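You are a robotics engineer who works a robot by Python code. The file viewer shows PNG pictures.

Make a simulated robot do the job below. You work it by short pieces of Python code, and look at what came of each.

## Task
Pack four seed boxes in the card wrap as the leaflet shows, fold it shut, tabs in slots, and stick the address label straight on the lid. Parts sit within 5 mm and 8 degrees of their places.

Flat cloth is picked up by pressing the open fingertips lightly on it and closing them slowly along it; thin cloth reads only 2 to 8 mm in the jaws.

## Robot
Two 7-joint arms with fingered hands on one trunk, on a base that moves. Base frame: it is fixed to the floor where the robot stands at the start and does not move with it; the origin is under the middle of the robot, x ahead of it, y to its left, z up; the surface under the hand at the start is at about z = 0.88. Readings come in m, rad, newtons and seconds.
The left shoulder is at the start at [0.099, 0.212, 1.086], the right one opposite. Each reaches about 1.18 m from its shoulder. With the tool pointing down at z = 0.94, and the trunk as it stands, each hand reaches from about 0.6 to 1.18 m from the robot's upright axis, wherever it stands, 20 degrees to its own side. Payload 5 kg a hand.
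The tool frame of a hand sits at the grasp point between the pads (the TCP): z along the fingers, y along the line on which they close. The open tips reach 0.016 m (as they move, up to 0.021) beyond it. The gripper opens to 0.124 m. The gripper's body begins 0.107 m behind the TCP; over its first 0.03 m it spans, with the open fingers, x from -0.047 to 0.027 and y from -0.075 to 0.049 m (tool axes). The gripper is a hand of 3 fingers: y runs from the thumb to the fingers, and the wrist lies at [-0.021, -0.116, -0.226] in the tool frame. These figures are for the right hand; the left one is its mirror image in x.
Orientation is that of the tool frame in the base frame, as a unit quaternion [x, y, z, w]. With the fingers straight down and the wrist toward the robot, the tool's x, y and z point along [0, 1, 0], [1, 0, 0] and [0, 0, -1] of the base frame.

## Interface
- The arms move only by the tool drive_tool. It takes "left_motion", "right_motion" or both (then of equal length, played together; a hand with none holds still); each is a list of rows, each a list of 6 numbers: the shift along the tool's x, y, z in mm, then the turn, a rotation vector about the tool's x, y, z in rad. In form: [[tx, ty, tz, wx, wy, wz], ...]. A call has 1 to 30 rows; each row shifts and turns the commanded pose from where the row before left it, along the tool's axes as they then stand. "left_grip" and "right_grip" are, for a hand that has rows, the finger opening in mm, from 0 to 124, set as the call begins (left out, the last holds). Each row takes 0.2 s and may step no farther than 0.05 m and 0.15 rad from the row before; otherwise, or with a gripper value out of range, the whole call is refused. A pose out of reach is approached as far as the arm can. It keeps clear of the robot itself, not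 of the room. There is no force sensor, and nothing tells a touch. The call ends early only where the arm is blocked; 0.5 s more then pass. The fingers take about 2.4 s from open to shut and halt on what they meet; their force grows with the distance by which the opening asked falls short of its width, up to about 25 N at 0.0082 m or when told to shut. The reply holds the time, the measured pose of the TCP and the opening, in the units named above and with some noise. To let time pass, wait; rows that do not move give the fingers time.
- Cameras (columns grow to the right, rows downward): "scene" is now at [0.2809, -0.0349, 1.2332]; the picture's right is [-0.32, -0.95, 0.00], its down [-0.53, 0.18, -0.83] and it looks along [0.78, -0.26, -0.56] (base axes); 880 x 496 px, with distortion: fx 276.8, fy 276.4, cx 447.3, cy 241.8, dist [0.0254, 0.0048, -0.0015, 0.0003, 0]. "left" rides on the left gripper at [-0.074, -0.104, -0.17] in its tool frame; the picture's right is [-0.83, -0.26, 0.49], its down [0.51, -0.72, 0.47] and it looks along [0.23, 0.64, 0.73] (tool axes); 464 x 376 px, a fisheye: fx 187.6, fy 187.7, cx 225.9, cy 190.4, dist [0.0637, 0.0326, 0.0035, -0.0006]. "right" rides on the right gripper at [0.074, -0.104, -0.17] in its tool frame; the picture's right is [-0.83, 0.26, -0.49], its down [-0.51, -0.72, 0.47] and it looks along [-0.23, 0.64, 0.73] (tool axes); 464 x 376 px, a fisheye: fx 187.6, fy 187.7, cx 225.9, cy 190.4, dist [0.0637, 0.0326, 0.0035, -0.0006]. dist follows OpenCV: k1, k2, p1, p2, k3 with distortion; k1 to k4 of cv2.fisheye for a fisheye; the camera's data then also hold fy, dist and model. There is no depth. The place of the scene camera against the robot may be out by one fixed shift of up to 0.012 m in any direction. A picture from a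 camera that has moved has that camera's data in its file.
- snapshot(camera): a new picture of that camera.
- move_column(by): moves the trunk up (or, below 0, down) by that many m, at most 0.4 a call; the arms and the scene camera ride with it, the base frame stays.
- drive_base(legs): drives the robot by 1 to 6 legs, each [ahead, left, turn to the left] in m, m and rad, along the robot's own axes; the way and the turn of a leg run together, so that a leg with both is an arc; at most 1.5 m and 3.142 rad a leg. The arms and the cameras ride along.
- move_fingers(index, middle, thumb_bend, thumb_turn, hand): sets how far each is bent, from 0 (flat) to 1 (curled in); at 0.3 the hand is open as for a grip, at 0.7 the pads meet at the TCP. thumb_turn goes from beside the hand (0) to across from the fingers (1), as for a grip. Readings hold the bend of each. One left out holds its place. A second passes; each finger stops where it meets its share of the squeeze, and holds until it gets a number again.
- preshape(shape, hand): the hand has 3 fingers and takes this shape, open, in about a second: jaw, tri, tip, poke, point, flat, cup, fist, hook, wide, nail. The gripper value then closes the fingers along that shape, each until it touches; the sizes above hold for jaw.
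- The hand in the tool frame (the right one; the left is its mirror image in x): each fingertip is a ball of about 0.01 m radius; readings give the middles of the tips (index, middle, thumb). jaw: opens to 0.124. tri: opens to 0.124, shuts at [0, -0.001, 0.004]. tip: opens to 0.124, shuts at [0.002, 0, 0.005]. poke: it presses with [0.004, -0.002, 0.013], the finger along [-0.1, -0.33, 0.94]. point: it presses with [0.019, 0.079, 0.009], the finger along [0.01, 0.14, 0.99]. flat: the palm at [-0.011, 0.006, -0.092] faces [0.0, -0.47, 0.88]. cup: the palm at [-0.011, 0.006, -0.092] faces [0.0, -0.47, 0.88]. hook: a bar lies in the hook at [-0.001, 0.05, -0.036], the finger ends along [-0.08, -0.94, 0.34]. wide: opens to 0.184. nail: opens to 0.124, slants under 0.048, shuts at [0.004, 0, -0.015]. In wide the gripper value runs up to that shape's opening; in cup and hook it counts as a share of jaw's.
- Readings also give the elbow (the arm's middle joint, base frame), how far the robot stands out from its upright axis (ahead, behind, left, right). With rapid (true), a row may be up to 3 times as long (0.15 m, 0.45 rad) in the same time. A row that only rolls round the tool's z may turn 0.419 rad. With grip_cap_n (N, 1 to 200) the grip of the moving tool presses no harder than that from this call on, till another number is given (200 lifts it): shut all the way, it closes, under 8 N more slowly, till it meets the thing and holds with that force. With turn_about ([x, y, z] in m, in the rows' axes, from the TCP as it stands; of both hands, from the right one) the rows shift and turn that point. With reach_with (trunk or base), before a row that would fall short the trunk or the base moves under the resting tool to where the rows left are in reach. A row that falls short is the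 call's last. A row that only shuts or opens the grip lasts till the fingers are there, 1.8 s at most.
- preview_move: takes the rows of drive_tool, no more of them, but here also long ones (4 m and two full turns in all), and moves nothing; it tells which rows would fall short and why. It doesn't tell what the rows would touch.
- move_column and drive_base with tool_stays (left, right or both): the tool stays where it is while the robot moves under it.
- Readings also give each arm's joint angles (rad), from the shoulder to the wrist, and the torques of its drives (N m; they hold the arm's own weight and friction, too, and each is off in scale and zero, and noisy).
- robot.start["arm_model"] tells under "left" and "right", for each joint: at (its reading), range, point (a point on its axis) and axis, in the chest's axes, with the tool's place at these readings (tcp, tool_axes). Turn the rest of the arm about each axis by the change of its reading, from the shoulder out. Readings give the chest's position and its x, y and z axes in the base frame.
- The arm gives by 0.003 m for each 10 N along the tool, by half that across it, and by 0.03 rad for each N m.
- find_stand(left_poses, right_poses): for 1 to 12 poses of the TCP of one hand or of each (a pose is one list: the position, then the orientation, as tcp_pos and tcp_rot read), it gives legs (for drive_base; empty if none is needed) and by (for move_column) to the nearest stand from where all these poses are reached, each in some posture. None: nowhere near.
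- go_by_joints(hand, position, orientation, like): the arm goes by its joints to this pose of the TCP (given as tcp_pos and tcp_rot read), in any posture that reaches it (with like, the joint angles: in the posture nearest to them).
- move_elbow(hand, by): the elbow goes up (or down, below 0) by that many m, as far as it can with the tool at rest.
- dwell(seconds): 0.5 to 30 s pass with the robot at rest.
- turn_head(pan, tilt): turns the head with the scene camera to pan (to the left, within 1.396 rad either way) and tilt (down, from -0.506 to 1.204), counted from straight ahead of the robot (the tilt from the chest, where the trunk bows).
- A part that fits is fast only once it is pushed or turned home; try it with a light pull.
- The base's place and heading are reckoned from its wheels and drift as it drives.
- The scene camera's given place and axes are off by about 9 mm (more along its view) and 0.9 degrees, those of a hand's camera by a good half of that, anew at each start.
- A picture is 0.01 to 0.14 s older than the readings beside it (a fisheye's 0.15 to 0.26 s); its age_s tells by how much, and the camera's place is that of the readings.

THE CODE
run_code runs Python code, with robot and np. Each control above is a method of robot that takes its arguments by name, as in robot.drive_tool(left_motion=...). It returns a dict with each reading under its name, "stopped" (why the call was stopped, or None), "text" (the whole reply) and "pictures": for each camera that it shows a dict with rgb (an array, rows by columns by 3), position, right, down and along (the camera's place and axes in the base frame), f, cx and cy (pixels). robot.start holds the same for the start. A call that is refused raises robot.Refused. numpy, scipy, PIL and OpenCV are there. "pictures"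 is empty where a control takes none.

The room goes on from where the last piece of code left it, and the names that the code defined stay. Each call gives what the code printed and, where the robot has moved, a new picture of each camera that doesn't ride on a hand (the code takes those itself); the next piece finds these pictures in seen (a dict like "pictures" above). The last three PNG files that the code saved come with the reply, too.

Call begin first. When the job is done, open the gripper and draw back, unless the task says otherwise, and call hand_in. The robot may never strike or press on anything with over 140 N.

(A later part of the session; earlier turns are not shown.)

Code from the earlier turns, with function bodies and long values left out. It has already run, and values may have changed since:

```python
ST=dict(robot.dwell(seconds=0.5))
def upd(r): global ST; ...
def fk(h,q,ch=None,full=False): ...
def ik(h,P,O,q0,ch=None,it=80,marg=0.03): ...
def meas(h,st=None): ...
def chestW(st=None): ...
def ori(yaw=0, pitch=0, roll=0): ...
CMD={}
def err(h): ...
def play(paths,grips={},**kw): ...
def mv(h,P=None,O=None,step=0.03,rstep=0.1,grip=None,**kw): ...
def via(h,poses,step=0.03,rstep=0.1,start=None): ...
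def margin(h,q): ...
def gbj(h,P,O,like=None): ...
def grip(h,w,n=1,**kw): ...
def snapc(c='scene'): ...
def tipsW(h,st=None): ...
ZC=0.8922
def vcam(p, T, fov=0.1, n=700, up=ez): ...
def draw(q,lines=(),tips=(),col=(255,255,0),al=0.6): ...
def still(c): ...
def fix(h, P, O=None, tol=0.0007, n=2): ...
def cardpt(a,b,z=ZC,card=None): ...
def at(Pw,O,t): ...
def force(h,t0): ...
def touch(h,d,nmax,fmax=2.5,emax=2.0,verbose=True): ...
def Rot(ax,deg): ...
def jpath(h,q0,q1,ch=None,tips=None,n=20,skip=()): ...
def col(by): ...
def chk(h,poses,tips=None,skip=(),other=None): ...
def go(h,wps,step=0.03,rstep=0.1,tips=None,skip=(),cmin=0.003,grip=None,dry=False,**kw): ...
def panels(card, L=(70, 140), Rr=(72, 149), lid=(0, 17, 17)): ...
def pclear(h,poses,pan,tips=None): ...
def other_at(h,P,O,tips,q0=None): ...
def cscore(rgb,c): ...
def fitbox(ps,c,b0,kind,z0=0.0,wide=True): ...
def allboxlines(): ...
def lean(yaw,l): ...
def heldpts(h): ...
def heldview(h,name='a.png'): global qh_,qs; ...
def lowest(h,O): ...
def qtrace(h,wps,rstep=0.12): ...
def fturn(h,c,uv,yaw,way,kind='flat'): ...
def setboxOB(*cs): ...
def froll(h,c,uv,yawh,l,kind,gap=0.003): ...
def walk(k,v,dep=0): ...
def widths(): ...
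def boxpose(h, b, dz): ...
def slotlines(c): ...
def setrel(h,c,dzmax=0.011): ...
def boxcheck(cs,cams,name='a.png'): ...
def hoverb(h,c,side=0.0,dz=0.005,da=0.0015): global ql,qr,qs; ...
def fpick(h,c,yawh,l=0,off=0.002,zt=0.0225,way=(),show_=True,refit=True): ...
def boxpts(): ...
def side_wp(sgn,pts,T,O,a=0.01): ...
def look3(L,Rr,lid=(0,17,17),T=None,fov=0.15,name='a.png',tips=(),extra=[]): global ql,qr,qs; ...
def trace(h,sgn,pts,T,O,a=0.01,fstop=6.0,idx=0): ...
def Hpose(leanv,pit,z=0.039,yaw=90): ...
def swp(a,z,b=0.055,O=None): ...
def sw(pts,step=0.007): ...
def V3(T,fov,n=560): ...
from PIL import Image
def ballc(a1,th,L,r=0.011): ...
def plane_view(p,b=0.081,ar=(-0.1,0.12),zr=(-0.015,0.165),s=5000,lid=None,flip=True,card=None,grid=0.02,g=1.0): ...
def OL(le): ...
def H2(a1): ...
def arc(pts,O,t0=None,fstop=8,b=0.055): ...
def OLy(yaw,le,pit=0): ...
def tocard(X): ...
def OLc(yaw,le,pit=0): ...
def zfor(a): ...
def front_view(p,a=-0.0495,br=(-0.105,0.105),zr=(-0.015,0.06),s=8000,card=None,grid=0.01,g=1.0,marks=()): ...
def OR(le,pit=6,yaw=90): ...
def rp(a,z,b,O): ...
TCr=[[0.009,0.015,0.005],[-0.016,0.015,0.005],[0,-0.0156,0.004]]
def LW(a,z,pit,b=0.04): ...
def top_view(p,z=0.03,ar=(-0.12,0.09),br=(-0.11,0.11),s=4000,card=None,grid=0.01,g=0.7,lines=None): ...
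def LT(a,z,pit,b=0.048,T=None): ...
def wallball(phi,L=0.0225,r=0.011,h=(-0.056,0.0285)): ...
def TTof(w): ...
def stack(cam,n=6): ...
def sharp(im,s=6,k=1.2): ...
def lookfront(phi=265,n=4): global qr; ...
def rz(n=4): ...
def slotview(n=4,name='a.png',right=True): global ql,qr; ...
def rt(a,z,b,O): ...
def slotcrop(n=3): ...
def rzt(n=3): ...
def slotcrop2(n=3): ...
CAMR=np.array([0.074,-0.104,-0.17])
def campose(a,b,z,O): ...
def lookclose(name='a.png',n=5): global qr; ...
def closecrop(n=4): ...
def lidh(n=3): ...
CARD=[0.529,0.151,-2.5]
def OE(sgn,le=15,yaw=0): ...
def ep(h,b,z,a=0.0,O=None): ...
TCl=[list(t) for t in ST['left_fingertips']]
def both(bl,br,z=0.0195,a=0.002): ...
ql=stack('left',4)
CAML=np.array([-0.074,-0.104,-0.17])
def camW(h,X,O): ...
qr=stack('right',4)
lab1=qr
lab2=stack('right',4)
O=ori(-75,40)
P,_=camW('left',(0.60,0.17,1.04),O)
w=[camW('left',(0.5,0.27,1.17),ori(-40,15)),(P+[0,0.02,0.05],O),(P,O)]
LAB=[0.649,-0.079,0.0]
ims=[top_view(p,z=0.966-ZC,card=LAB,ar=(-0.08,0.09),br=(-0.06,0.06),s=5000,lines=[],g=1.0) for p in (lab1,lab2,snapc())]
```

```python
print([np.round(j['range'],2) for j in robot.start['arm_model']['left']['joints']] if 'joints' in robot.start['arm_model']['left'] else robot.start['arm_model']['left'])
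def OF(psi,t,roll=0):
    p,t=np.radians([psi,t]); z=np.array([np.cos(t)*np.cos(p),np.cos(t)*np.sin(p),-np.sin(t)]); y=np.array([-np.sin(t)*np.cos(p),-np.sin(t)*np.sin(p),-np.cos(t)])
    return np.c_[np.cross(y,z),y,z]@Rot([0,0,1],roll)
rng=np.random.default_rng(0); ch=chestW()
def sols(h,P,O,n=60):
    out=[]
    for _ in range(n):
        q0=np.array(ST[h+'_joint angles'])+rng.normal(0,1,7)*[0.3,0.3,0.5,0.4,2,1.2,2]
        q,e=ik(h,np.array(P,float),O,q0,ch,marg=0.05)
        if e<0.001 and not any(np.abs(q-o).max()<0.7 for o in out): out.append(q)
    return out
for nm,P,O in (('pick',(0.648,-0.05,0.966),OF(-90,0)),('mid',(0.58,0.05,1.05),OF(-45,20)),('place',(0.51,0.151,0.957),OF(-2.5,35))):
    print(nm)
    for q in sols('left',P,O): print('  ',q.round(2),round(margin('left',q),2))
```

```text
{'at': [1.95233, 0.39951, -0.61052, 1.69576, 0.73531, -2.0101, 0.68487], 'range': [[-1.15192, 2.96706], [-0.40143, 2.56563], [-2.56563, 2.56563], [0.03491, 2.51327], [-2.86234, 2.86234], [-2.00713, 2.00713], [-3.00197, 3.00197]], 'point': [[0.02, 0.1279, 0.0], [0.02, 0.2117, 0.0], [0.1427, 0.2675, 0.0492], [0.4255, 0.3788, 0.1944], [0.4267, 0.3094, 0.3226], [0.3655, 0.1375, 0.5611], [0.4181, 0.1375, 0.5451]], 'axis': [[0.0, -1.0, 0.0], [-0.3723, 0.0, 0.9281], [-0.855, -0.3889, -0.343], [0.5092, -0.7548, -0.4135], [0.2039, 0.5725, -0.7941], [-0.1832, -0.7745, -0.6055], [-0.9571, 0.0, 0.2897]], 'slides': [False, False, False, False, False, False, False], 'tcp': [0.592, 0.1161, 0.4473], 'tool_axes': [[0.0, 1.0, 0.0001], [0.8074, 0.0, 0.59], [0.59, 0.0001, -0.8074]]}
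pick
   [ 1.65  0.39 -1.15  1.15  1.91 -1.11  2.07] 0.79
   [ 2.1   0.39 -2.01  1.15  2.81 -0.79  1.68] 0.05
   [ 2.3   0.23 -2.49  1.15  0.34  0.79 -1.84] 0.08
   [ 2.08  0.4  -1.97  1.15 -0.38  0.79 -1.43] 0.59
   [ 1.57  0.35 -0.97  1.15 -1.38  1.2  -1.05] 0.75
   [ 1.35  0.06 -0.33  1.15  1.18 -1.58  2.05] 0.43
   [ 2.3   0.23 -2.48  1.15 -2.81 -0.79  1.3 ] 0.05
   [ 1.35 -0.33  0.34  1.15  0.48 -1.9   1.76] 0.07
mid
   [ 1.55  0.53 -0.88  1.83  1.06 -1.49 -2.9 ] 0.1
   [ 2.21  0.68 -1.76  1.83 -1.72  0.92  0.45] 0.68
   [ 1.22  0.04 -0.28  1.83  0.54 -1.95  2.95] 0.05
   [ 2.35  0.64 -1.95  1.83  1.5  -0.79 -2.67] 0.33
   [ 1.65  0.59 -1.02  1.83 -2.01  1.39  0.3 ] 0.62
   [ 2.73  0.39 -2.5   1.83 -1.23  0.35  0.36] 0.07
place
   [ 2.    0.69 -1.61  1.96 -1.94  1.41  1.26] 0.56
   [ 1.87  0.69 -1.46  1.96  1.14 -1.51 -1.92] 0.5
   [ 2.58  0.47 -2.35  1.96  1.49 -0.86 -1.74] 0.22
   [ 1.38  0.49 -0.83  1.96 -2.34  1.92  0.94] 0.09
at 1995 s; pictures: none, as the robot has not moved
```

```python
Pa,Oa=np.array([0.42,0.26,1.17]),ori(-30,10)
qtrace('left',[(Pa,Oa)]); go('left',[(Pa,Oa)],tips=TCl,step=0.04)
Pb,Ob=np.array([0.52,0.10,1.15]),OF(-70,10)
qb,e=ik('left',Pb,Ob,[1.65,0.5,-1.0,1.6,-1.7,1.3,-0.5],chestW()); print(qb.round(2),e)
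q0=np.array(ST['left_joint angles']); jpath('left',q0,qb,tips=TCl)
print(np.array([fk('left',q0*(1-t)+qb*t,chestW())[0] for t in np.linspace(0,1,9)]).round(3))
print(meas('right')[0])
```

```text
min|q6| 1.18 err 0.0000 marg 0.34 [ 1.71  1.09 -0.81  2.18  1.3  -1.31  0.49]
left OK ik 0.0000 marg 0.34 {} [ 1.71  1.09 -0.81  2.18  1.3  -1.31  0.49]
[ 1.63  0.77 -0.84  1.89 -1.57  1.33 -0.24] 2.968854431486016e-06
{}
[[0.419 0.262 1.173]
 [0.513 0.247 1.248]
 [0.559 0.23  1.337]
 [0.556 0.198 1.411]
 [0.524 0.152 1.442]
 [0.488 0.1   1.418]
 [0.471 0.063 1.346]
 [0.484 0.059 1.246]
 [0.52  0.1   1.15 ]]
[ 0.64317247 -0.29882046  1.1032    ]
at 1996 s; pictures: scene
```

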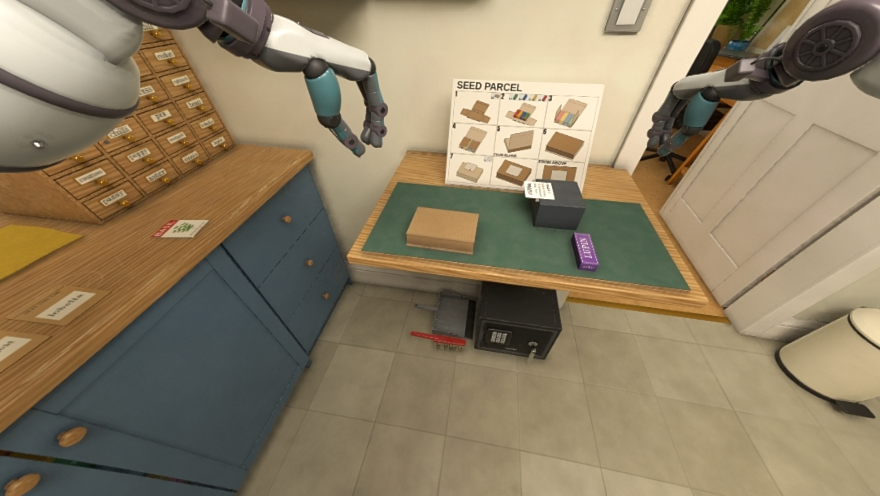

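```python
for t in (0.32,0.68,1.0):
    q=q0*(1-t)+qb*t; P,O=fk('left',q,chestW())
    r=gbj('left',P,O,like=q); qn=np.array(ST['left_joint angles']); print(t,qn.round(2),q.round(2),err('left'))
    if np.abs(qn-q).max()>0.6 or r['stopped']: print('differs'); break
```

```text
0.32 [ 2.44  1.11 -1.73  2.09 -0.28 -0.44  1.22] [ 1.68  0.99 -0.81  2.09  0.39 -0.47  0.26] (array([-0.2,  0.1, -0.5]), array([ 0.07, -0.1 ,  0.14]))
differs
at 1999 s; pictures: scene
```

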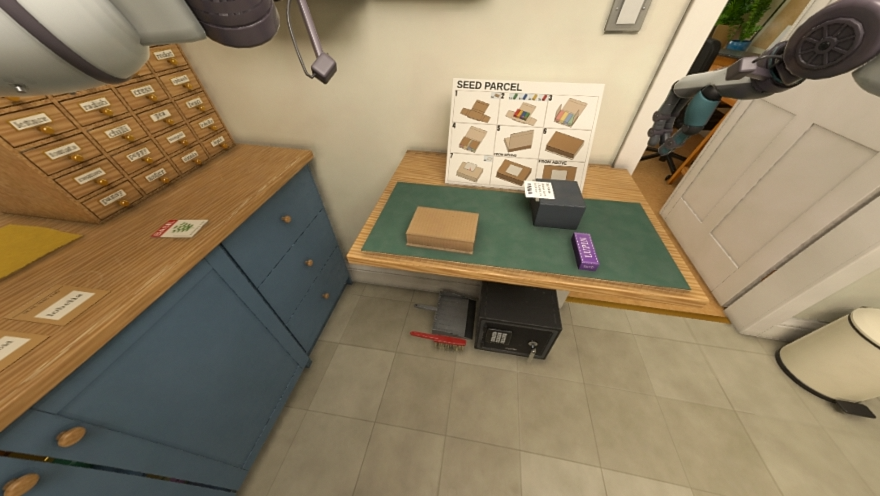

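```python
qc=np.array(ST['left_joint angles'])
q=q0*0.25+qb*0.75; P,O=fk('left',q,chestW()); print(P.round(3))
for s in sols('left',P,O,80):
    print(s.round(2),round(margin('left',s),2),end=' '); jpath('left',qc,s,tips=TCl)
    path=np.array([fk('left',qc*(1-t)+s*t,chestW())[0] for t in np.linspace(0,1,11)]); print('    zrange',path[:,2].min().round(2),path[:,2].max().round(2),'umax',path[:,0].max().round(2))
```

```text
[0.47  0.063 1.343]
[ 2.12  0.99 -1.45  1.96 -0.18  0.5  -0.61] 0.55 {}
    zrange 1.34 1.38 umax 0.56
[ 1.77  0.92 -1.    1.96  2.48 -0.59  2.94] 0.06 {}
    zrange 1.3 1.38 umax 0.56
[ 2.54  0.95 -1.99  1.96 -2.71 -0.53  2.01] 0.16 {}
    zrange 1.34 1.43 umax 0.56
[ 2.9   0.77 -2.48  1.96  0.95  0.73 -1.54] 0.07 {}
    zrange 1.27 1.38 umax 0.56
[ 1.54  0.78 -0.68  1.96 -0.98  0.75  0.03] 0.55 {}
    zrange 1.34 1.39 umax 0.56
[ 1.38  0.56 -0.38  1.96  1.89 -1.   -2.95] 0.05 {}
    zrange 1.31 1.38 umax 0.59
at 1999 s; pictures: none, as the robot has not moved
```

```python
r=gbj('left',P,O,like=[2.12,0.99,-1.45,1.96,-0.18,0.5,-0.61]); qn=np.array(ST['left_joint angles']); print(qn.round(2),err('left'))
if qn[5]>0.2:
    qtrace('left',[(Pb,Ob)]); go('left',[(Pb,Ob)],tips=TCl,dry=True)
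```

```text
[ 2.27  1.   -1.64  1.96  0.03  0.49 -0.79] (array([ 0.2, -0.1,  0.2]), array([ 0.22, -0.  , -0.09]))
min|q6| 0.53 err 0.0000 marg 0.26 [ 2.7   0.79 -2.28  1.89 -0.77  0.57 -0.62]
left OK ik 0.0000 marg 0.26 {} [ 2.7   0.79 -2.28  1.89 -0.77  0.57 -0.62]
at 2003 s; pictures: scene
```

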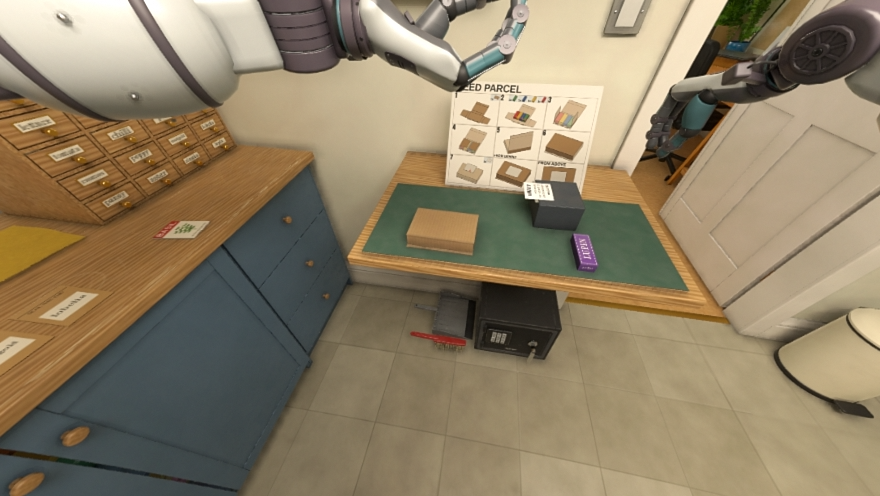

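```python
print(ST['left_elbow'] if 'left_elbow' in ST else [k for k in ST if 'elbow' in k])
r=upd(robot.move_elbow(hand='left',by=-0.10)); print(r['stopped'],np.round(ST['left_joint angles'],2),err('left'))
qtrace('left',[(Pb,Ob)]); go('left',[(Pb,Ob)],tips=TCl,step=0.025,rstep=0.08,grip=36); print(np.round(ST['left_joint angles'],2),err('left'),ST['left_fingertips'])
```

```text
[0.2795, 0.5999, 1.2917]
None [ 1.89  0.96 -1.15  1.96 -0.52  0.55 -0.31] (array([-1. ,  0.4,  1.3]), array([ 0.27, -0.04,  0.  ]))
min|q6| 0.61 err 0.0000 marg 0.57 [ 2.17  0.92 -1.56  1.89 -1.26  0.92 -0.31]
left OK ik 0.0000 marg 0.56 {} [ 2.17  0.92 -1.56  1.89 -1.26  0.92 -0.31]
[ 2.16  0.92 -1.54  1.88 -1.26  0.93 -0.31] (array([1.5, 1.8, 0.1]), array([-0.19,  0.04, -0.04])) [[-0.009, 0.027, 0.0051], [0.0152, 0.0277, 0.0049], [0.0004, -0.0287, 0.0035]]
at 2008 s; pictures: scene
```

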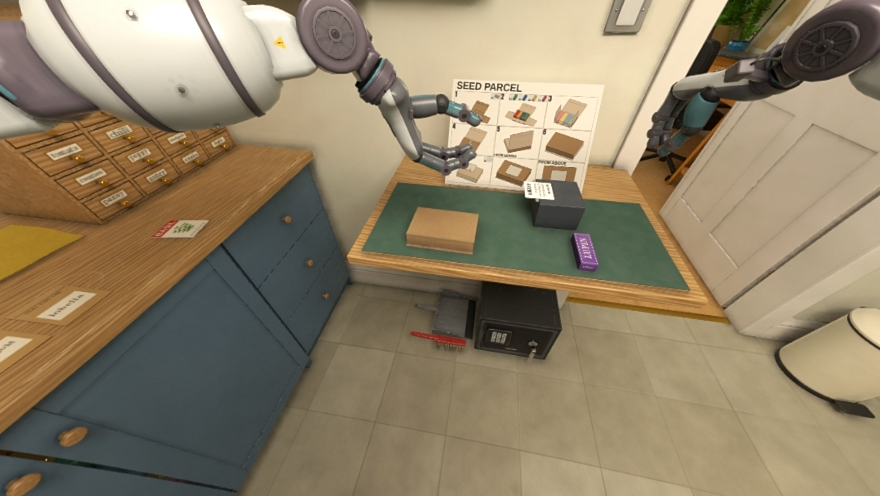

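```python
LAB=[0.6475,-0.079,0.3]; ZL=0.966
grip('left',22,3); TLb=[list(t) for t in ST['left_fingertips']]; print(TLb)
PIN=np.array([0.003,0.0,0.0045])   # pinch point in the tool frame (between the two fingers)
def pickpose(d,dz=0,t=4,du=0): return at(cardpt(du,0.0355+d,ZL+dz,card=LAB),OF(-90+LAB[2],t),PIN)
w=[pickpose(0.07,0.10,8),pickpose(0.04,0.02)]
qtrace('left',w+[pickpose(-0.011,0)]); go('left',w+[pickpose(0.04,0),pickpose(-0.011,0)],tips=TLb,dry=True,skip=('label',))
pclear('left',via('left',w+[pickpose(0.04,0)],0.02,0.1),panels(CARD,(88,180),(88,180),(90,180,270)),TLb)
go('left',w,tips=TLb,step=0.025,rstep=0.08); print(np.round(ST['left_joint angles'],2),err('left'))
ql=still('left'); qs=snapc()
Image.fromarray(np.hstack([top_view(p,z=ZL-ZC,card=LAB,ar=(-0.07,0.07),br=(-0.05,0.11),s=5000,lines=[[(0.0385,0.0355),(0.0385,-0.0355),(-0.0385,-0.0355),(-0.0385,0.0355),(0.0385,0.0355)]],g=1.0) for p in (ql,lab2)])).save('a.png')
Image.fromarray(draw(vcam(qs,np.array([0.65,0.02,0.96]),0.16,900),[],('left',))['rgb'] if False else vcam(qs,np.array([0.65,0.02,0.96]),0.16,900)['rgb']).save('b.png')
```

```text
[[-0.0096, 0.0192, 0.0049], [0.0149, 0.0215, 0.0051], [0.0003, -0.0214, 0.0038]]
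min|q6| 0.94 err 0.0000 marg 0.71 [ 1.84  0.43 -1.47  1.16 -1.03  0.99 -1.09]
left OK ik 0.0000 marg 0.71 {'table': 0.015, 'disp': 0.007} [ 1.84  0.43 -1.47  1.16 -1.03  0.99 -1.09]
  panels {}
left OK ik 0.0000 marg 0.70 {'table': 0.035, 'label': 0.028} [ 1.85  0.51 -1.45  1.2  -1.01  1.03 -1.11]
[ 1.84  0.51 -1.44  1.21 -1.02  1.03 -1.1 ] (array([-0.9, -0.5, -0.7]), array([-0.17,  0.07, -0.02]))
at 2012 s; pictures: scene, a.png, b.png
```

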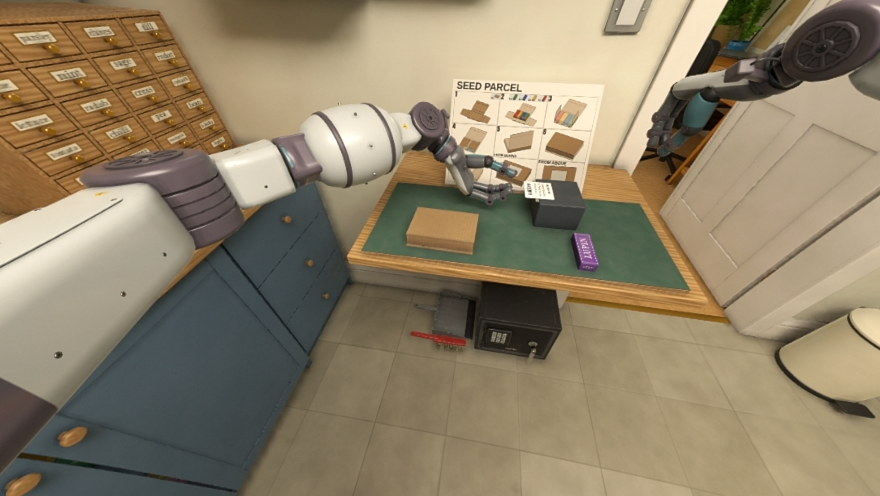

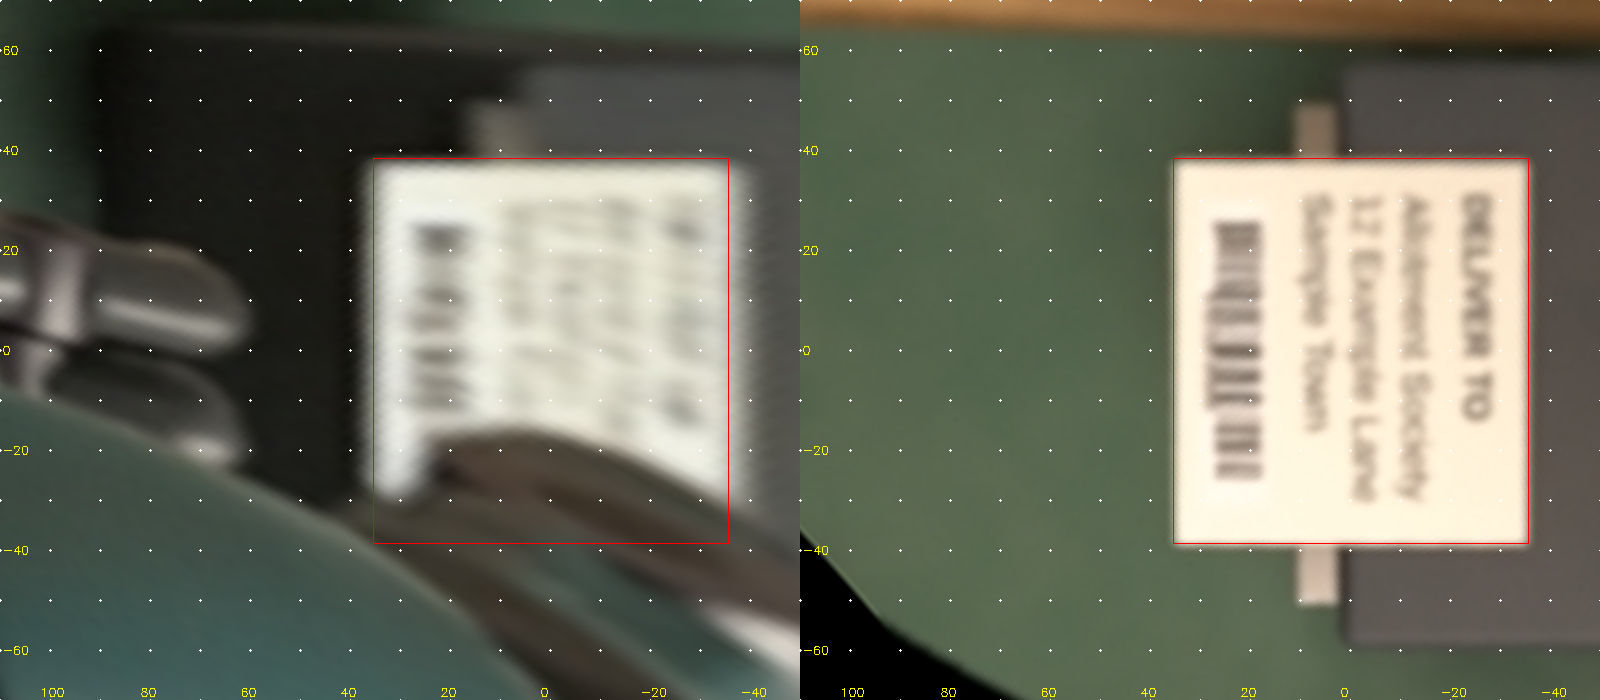

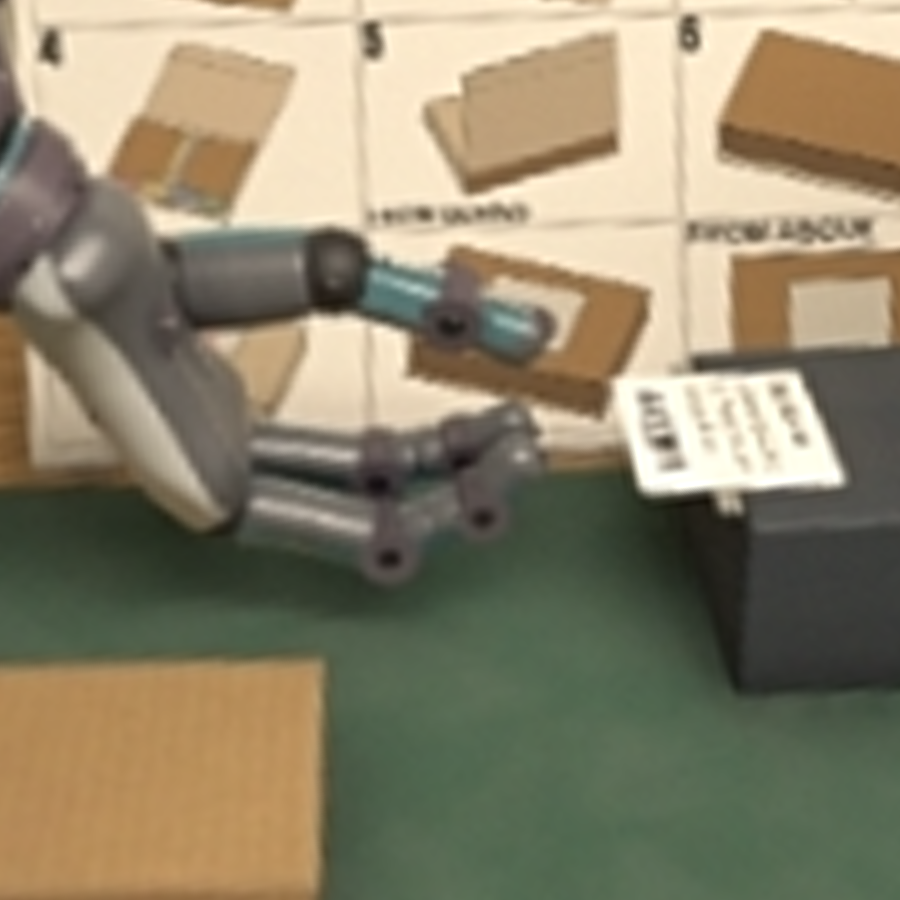

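```python
for yaw,pit,cam in ((-10,50,(0.39,-0.06,1.0)),(0,50,(0.38,-0.06,1.0)),(-10,60,(0.38,-0.06,0.99))):
    O=ori(yaw,pit); P,_=camW('right',cam,O); w=[(P+[0.0,-0.04,0.10],ori(yaw,30)),(P,O)]; print(P.round(3)); qtrace('right',w); go('right',w,tips=TCr,dry=True)
O=ori(-10,55); P,_=camW('right',(0.385,-0.055,0.995),O); w=[(P+[0.0,-0.04,0.10],ori(-10,30)),(P,O)]
go('right',w,tips=TCr,step=0.03)
go('left',[pickpose(0.035,0.003)],tips=TLb,step=0.01)
still('right'); qr=stack('right',4)
Image.fromarray(sharp(vcam(qr,np.array([0.6475,-0.01,0.95]),0.12,1100)['rgb'],4,0.7)).save('a.png'); print(tipsW('left').round(4))
```

```text
[ 0.571 -0.167  0.97 ]
min|q6| 1.02 err 0.0001 marg 0.39 [ 1.53  0.96 -1.4   2.08 -0.37 -1.29  1.65]
right REFUSED ik 0.0001 marg 0.39 {'disp': 0.002, 'lupin': 0.031} [ 1.53  0.96 -1.4   2.08 -0.37 -1.29  1.65]
[ 0.577 -0.134  0.97 ]
min|q6| 0.99 err 0.0000 marg 0.41 [ 1.45  0.96 -1.31  2.07 -0.38 -1.07  1.6 ]
right REFUSED ik 0.0000 marg 0.41 {'disp': 0.002, 'label': 0.013} [ 1.45  0.96 -1.31  2.07 -0.38 -1.07  1.6 ]
[ 0.563 -0.167  0.995]
min|q6| 1.02 err 0.0001 marg 0.35 [ 1.5   0.96 -1.43  2.09 -0.59 -1.32  1.72]
right OK ik 0.0001 marg 0.35 {'disp': 0.021} [ 1.5   0.96 -1.43  2.09 -0.59 -1.32  1.72]
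right OK ik 0.0001 marg 0.37 {'disp': 0.015} [ 1.52  0.95 -1.42  2.09 -0.48 -1.31  1.68]
left OK ik 0.0001 marg 0.90 {'table': 0.018, 'label': 0.026} [ 1.82  0.49 -1.44  1.19 -1.02  1.02 -1.12]
[[ 0.6604 -0.0066  0.9497]
 [ 0.6359 -0.0068  0.9474]
 [ 0.6506 -0.0084  0.9903]]
at 2017 s; pictures: scene, a.png
```

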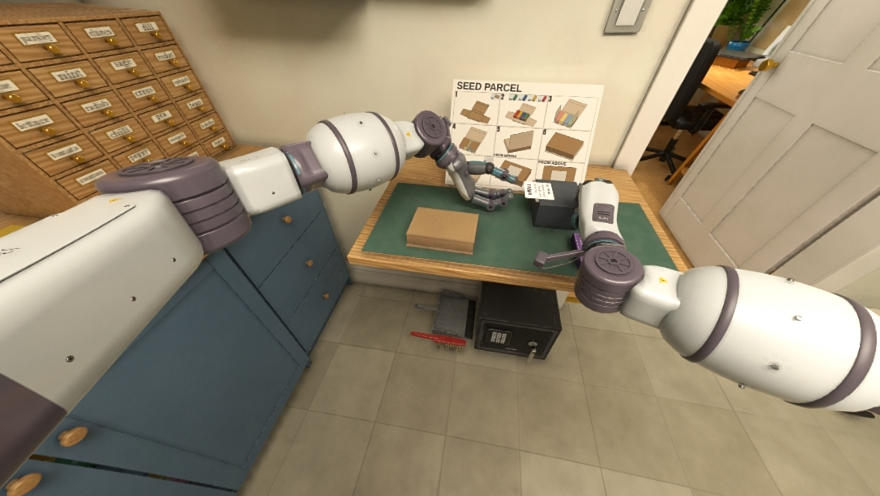

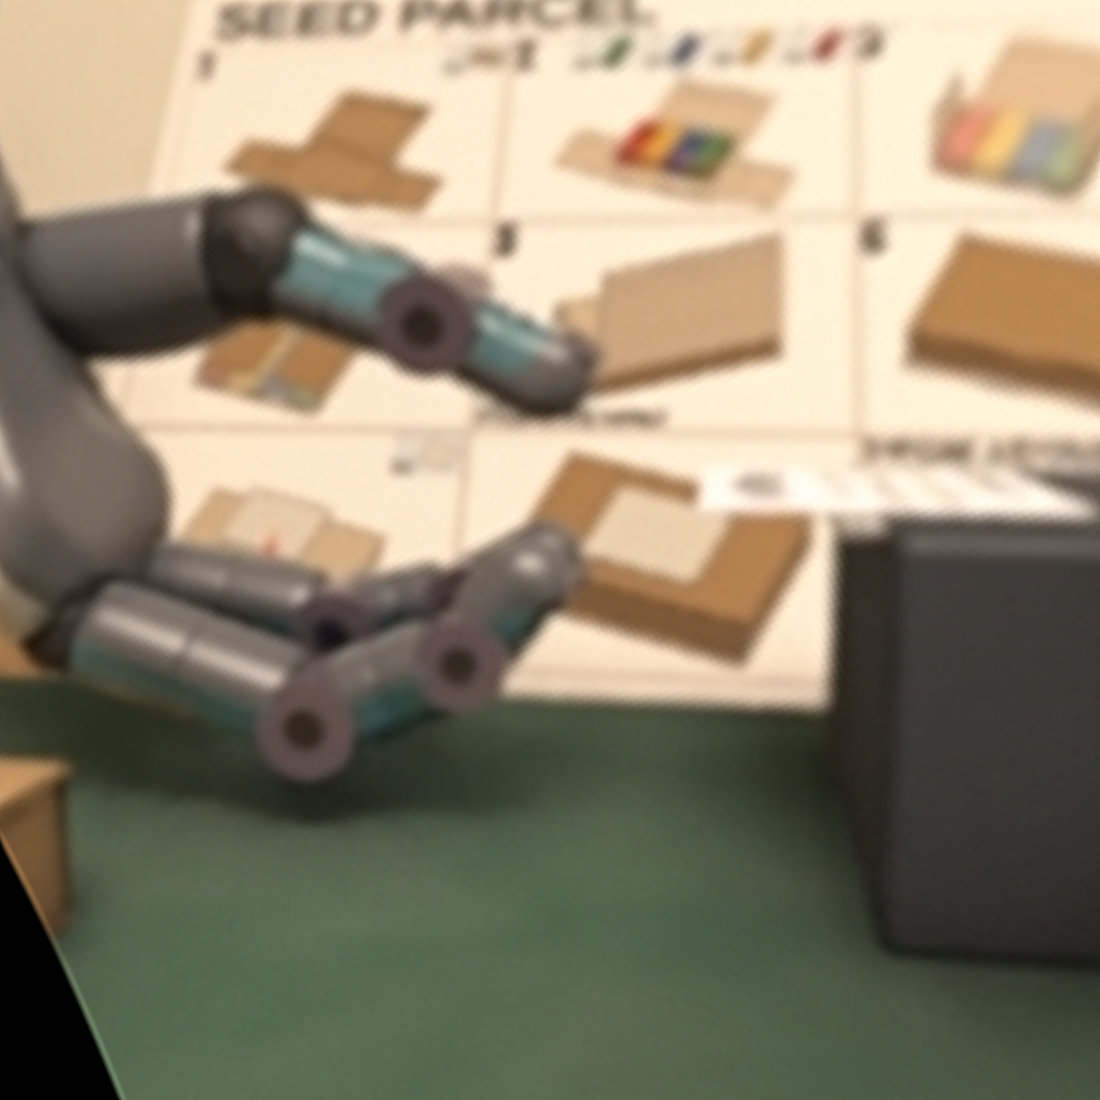

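```python
P,O=pickpose(-0.0105,0.0005)
go('left',[pickpose(0.01,0.001),(P,O)],tips=TLb,step=0.008,skip=('label',)); fix('left',P)
print(tipsW('left').round(4),err('left'))
qr=stack('right',4); a=sharp(vcam(qr,np.array([0.6475,-0.05,0.96]),0.075,900)['rgb'],4,0.7)
ql=still('left'); b=top_view(ql,z=ZL-ZC,card=LAB,ar=(-0.075,0.075),br=(-0.05,0.09),s=6000,lines=[],g=1.0)
Image.fromarray(np.hstack([a,b[:900]])).save('a.png')
```

```text
left OK ik 0.0000 marg 0.83 {'table': 0.016, 'disp': 0.008} [ 1.83  0.43 -1.45  1.16 -1.04  0.99 -1.08]
[[ 0.66   -0.0527  0.9471]
 [ 0.6355 -0.053   0.9448]
 [ 0.6502 -0.0545  0.9877]] (array([ 0.1,  0.2, -0.2]), array([-0.01,  0.08,  0.14]))
at 2019 s; pictures: scene, a.png
```

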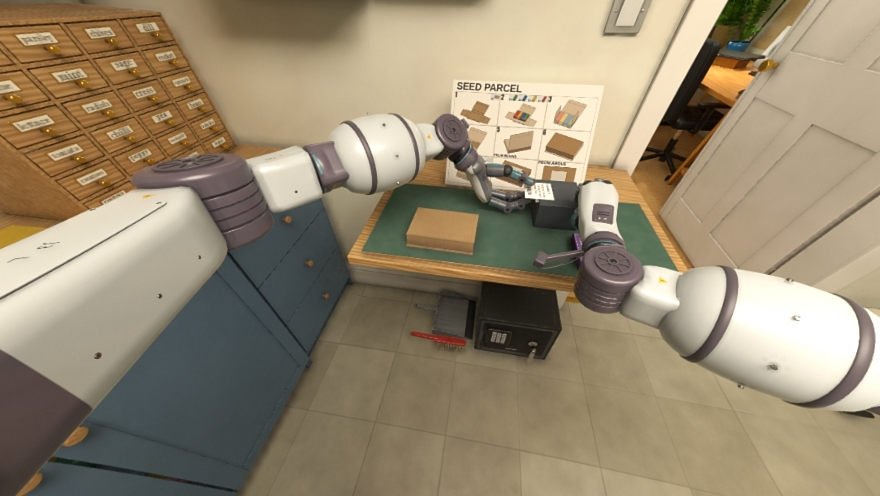

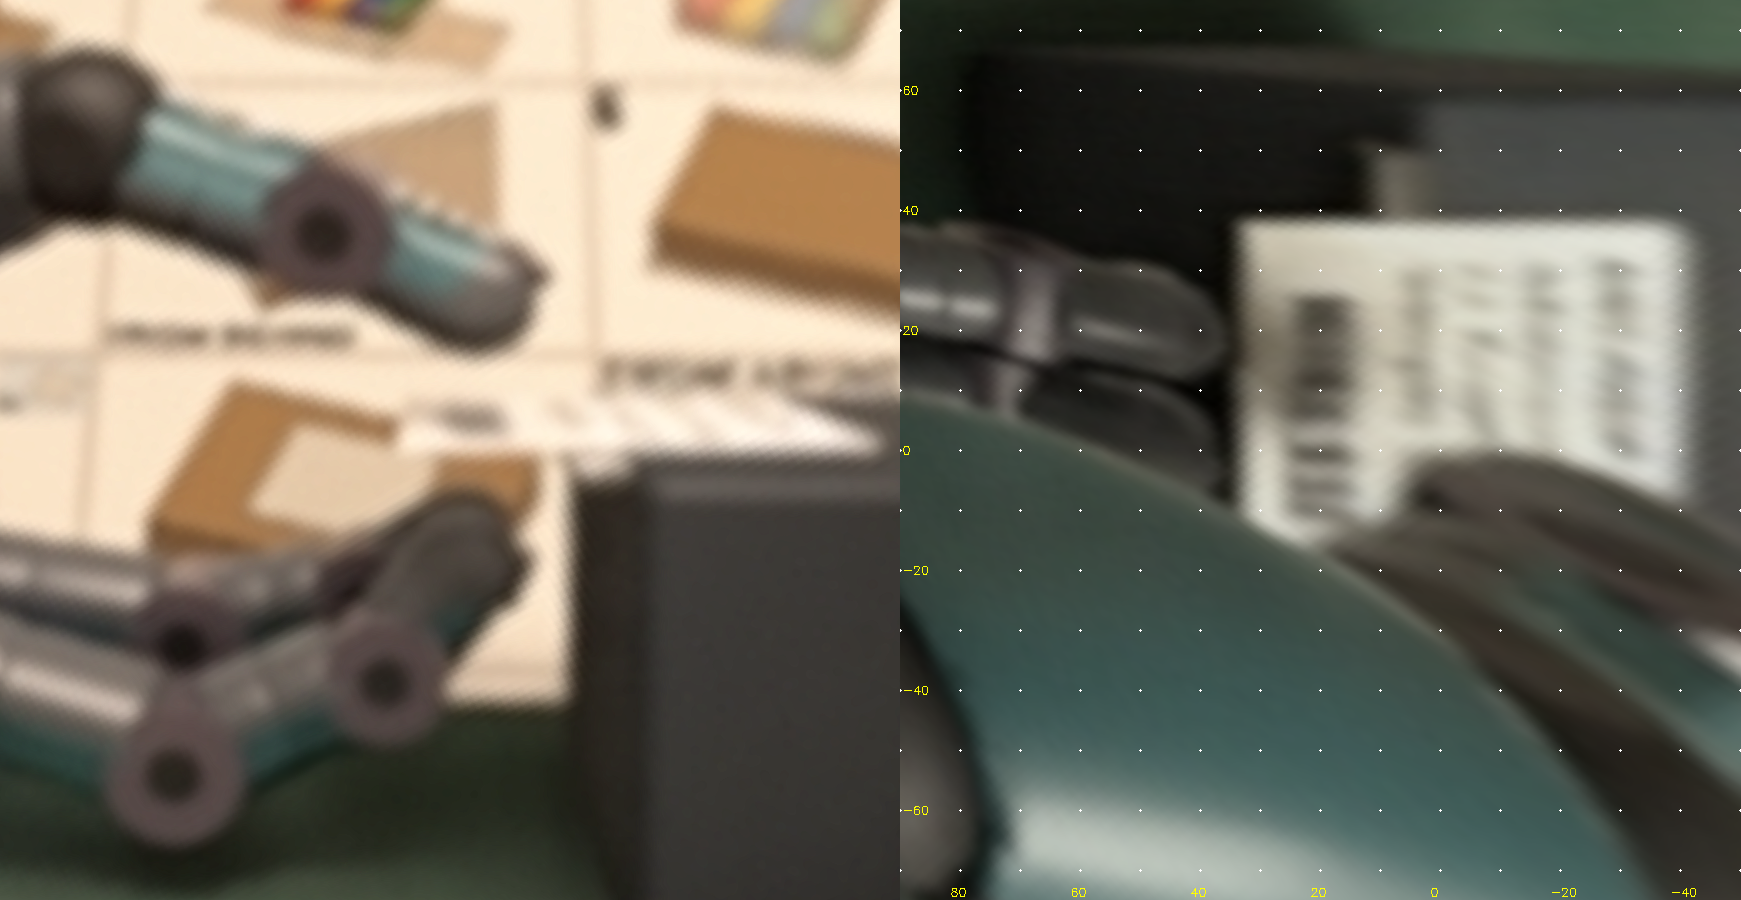

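```python
P0,_=pickpose(-0.0105,0.0005); d=CMD['left'][0]-P0
P,O=pickpose(-0.011,0.0,1.5); mv('left',P+d,O)
grip('left',8,2,grip_cap_n=12); print(tipsW('left').round(4))
grip('left',0,4,grip_cap_n=12); print(tipsW('left').round(4),ST['left_fingertips']); widths()
qr=stack('right',4); a=sharp(vcam(qr,np.array([0.6475,-0.06,0.96]),0.075,900)['rgb'],4,0.7)
ql=still('left'); b=top_view(ql,z=ZL-ZC,card=LAB,ar=(-0.075,0.075),br=(-0.05,0.09),s=6000,lines=[],g=1.0)
Image.fromarray(np.hstack([a,b[:900]])).save('a.png')
```

```text
[[ 0.6594 -0.0547  0.9548]
 [ 0.6358 -0.0543  0.9544]
 [ 0.6508 -0.0541  0.9814]]
[[ 0.6576 -0.0538  0.9605]
 [ 0.6333 -0.0545  0.9598]
 [ 0.6497 -0.0528  0.9765]] [[-0.0077, 0.007, 0.0037], [0.0166, 0.0078, 0.0042], [0.0002, -0.009, 0.0023]]
widths 0.0 0.0084
at 2023 s; pictures: scene, a.png
```

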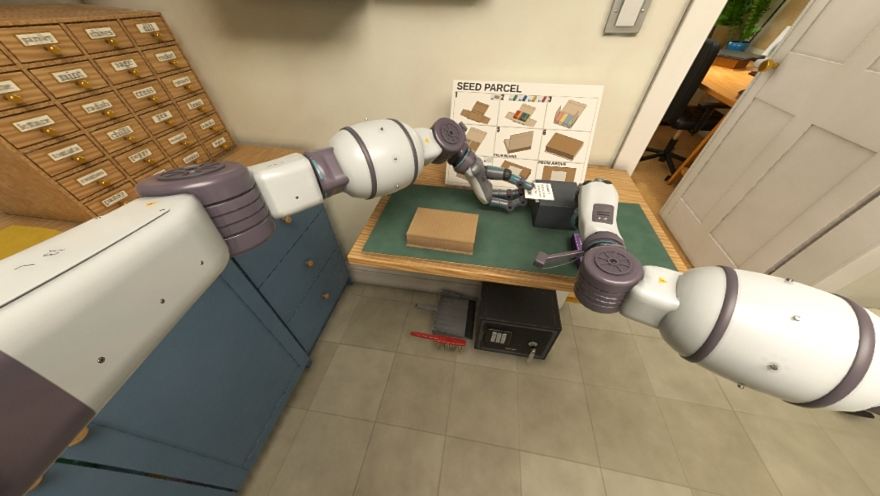

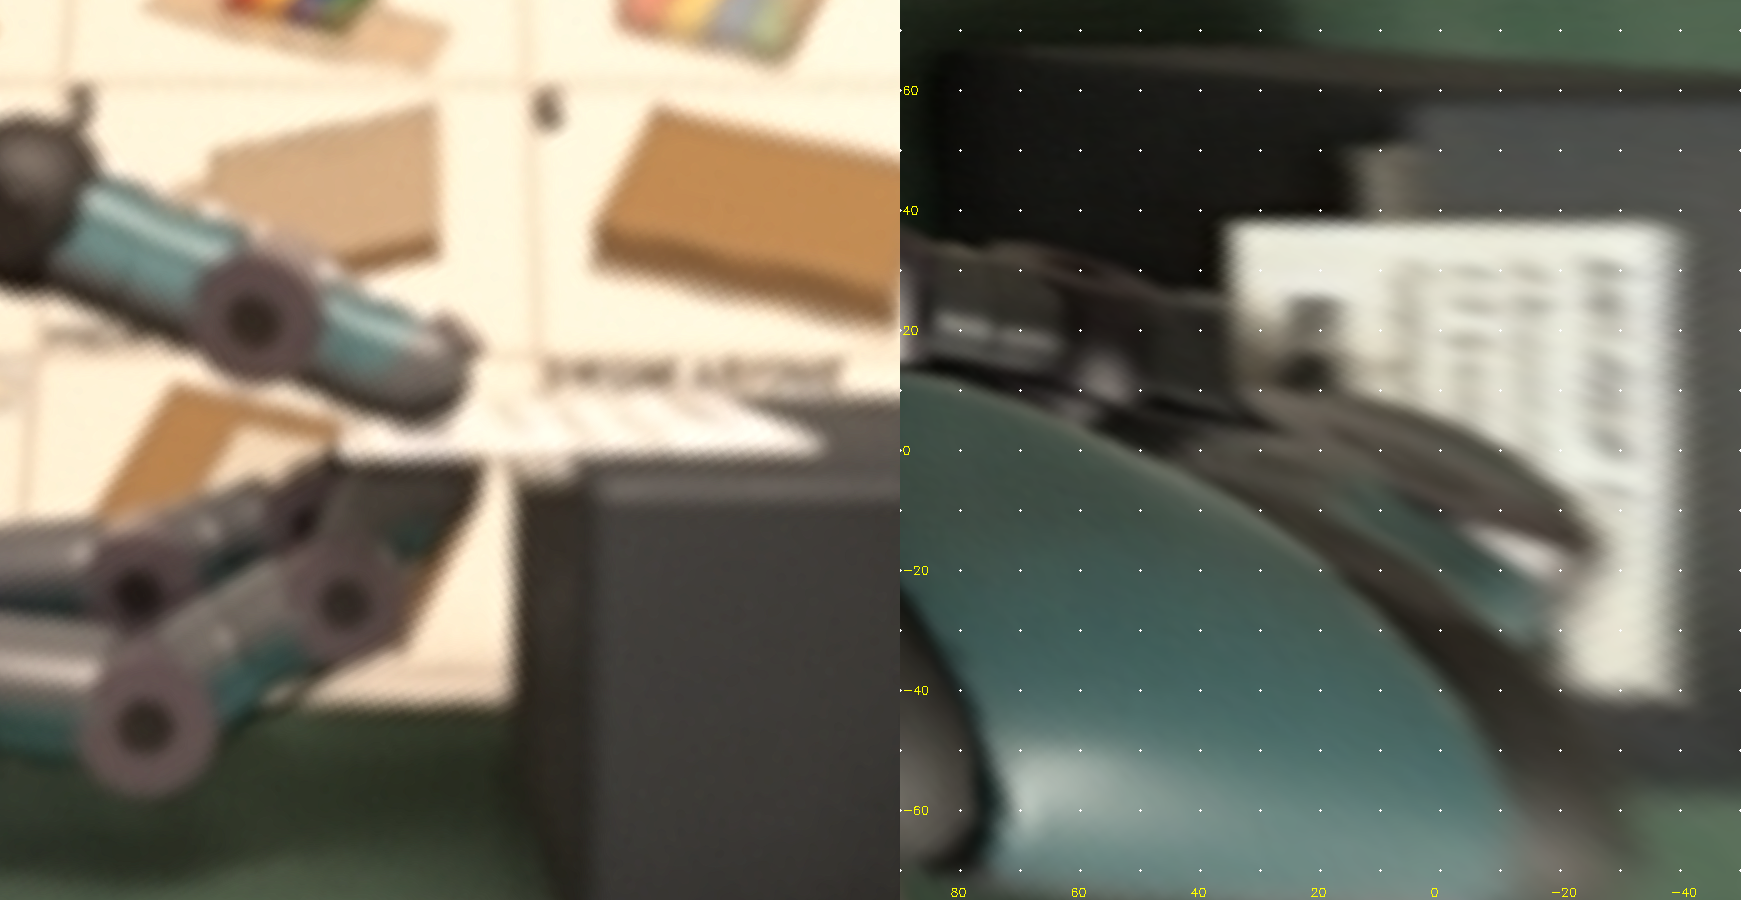

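```python
import inspect
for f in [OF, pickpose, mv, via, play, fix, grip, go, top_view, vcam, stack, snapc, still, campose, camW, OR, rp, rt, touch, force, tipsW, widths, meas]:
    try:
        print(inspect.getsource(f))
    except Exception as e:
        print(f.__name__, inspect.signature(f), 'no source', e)
print(meas('left'), meas('right'))
print(widths())
```

```text
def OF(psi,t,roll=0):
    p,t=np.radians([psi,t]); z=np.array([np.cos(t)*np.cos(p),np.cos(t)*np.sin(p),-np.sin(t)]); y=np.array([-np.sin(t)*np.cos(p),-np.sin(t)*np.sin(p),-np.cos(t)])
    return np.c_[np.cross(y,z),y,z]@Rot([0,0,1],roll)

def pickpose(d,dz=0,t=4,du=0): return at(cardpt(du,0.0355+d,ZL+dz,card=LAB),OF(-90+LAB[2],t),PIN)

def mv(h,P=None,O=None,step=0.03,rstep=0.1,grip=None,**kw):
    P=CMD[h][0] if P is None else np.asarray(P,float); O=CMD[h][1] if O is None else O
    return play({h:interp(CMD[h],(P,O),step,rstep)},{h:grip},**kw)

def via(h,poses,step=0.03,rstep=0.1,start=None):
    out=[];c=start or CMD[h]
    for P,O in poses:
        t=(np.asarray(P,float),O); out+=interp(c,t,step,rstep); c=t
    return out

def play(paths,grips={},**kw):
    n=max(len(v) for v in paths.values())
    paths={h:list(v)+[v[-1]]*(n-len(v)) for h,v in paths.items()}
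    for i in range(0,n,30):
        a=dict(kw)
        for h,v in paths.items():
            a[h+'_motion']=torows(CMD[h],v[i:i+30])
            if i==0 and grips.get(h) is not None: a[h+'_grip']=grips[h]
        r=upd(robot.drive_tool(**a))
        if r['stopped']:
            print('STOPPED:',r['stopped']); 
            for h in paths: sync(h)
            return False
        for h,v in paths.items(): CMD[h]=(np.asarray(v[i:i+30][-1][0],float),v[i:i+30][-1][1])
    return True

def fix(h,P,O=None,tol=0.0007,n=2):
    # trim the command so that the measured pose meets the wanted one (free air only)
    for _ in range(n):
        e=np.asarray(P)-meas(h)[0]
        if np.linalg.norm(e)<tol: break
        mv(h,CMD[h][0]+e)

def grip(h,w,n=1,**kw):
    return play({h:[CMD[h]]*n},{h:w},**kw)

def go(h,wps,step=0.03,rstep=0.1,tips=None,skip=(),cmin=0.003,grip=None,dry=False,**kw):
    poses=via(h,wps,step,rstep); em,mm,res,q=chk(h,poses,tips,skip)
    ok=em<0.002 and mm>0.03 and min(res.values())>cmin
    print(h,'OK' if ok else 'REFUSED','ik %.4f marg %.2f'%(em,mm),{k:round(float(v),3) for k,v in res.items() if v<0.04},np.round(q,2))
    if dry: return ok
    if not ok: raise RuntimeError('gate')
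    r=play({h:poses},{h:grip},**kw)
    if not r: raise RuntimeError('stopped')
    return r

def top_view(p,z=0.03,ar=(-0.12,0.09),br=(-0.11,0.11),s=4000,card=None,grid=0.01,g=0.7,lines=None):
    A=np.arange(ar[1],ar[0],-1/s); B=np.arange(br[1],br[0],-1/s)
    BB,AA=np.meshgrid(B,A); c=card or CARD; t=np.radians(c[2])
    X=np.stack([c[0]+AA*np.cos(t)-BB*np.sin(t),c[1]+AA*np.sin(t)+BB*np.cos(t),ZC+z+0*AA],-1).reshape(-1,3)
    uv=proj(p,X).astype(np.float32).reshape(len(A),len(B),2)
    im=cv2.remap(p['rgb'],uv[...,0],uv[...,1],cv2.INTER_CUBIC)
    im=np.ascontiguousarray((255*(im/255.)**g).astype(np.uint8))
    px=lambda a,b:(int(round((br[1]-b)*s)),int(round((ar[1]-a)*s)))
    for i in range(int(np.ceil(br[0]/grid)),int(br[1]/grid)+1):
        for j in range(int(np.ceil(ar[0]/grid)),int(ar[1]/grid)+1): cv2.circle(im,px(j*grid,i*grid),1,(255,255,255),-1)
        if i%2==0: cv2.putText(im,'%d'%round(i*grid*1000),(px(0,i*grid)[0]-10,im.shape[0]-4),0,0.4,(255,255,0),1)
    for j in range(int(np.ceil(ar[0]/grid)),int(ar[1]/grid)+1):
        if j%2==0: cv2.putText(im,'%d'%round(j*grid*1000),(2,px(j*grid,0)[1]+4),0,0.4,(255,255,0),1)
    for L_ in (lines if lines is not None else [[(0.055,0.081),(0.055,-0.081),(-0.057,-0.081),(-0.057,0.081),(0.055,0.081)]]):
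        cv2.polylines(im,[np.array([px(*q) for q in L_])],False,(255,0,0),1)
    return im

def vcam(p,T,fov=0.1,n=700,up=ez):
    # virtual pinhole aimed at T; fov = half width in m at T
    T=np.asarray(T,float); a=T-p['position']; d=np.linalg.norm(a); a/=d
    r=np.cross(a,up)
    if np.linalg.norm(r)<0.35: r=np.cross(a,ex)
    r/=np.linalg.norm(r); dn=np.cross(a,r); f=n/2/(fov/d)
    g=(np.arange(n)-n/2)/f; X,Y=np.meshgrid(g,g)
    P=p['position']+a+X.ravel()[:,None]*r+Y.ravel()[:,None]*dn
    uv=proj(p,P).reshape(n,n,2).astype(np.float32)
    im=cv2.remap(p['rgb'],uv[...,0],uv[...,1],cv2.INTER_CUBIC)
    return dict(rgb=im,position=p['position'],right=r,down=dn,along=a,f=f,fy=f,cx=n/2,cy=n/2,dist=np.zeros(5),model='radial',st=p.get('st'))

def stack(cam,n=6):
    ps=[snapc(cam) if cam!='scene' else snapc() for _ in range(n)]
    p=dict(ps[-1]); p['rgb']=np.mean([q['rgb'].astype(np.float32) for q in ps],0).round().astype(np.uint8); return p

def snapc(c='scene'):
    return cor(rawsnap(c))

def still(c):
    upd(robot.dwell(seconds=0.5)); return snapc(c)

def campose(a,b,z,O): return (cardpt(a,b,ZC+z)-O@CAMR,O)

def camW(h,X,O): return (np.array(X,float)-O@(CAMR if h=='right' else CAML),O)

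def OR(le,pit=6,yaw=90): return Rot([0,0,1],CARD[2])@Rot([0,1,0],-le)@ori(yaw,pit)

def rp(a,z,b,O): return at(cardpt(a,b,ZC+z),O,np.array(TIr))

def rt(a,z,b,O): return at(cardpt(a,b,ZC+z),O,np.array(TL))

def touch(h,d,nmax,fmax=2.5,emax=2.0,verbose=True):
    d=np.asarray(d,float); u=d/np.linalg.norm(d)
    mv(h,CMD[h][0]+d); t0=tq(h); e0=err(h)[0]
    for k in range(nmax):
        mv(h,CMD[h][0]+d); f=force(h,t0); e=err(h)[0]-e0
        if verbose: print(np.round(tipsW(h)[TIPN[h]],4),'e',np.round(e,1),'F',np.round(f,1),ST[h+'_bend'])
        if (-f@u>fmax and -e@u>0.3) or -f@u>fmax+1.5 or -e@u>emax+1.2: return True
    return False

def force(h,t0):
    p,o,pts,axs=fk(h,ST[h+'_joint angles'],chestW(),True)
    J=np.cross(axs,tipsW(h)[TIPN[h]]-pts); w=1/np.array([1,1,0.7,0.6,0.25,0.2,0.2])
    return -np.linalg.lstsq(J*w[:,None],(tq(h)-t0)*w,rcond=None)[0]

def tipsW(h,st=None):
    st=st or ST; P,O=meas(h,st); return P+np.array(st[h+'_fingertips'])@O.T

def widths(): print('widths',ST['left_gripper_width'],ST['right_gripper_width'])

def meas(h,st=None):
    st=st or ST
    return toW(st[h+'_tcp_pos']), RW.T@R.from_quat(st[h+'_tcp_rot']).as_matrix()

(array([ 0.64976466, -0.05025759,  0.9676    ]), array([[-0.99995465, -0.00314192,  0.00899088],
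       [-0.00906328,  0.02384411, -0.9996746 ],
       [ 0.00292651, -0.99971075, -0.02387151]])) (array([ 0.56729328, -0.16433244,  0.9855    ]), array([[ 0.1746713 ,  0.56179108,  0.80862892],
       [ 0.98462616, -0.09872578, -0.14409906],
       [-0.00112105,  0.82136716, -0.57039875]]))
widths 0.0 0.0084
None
at 2023 s; pictures: none, as the robot has not moved
```

```python
pR=stack('right',4); pL=stack('left',4); pS=snapc()
from PIL import Image
T=cardpt(0,0.02,ZL,card=LAB)
a=vcam(pR,T,0.09,700)['rgb']; b=vcam(pL,T,0.09,700)['rgb']; c=vcam(pS,T,0.12,700)['rgb']
Image.fromarray(np.hstack([a,b,c])).save('a.png')
Image.fromarray(np.hstack([pR['rgb'],pL['rgb']])).resize((1856,752)).save('b.png')
print(tipsW('left'), tipsW('right'), ST['left_bend'], ST['left_joint angles'], ST['right_joint angles'])
```

```text
[[ 0.65747558 -0.05371969  0.96049117]
 [ 0.63317867 -0.05442069  0.95975058]
 [ 0.64961363 -0.05277325  0.97654308]] [[ 0.58140601 -0.15748274  0.99395887]
 [ 0.57715044 -0.18140622  0.99484626]
 [ 0.5614514  -0.16371934  0.97057665]] [0.71, 0.7, 0.7, 1.0] [1.806, 0.431, -1.435, 1.161, -1.007, 0.976, -1.114] [1.517, 0.949, -1.419, 2.084, -0.476, -1.311, 1.681]
at 2023 s; pictures: b.png
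```

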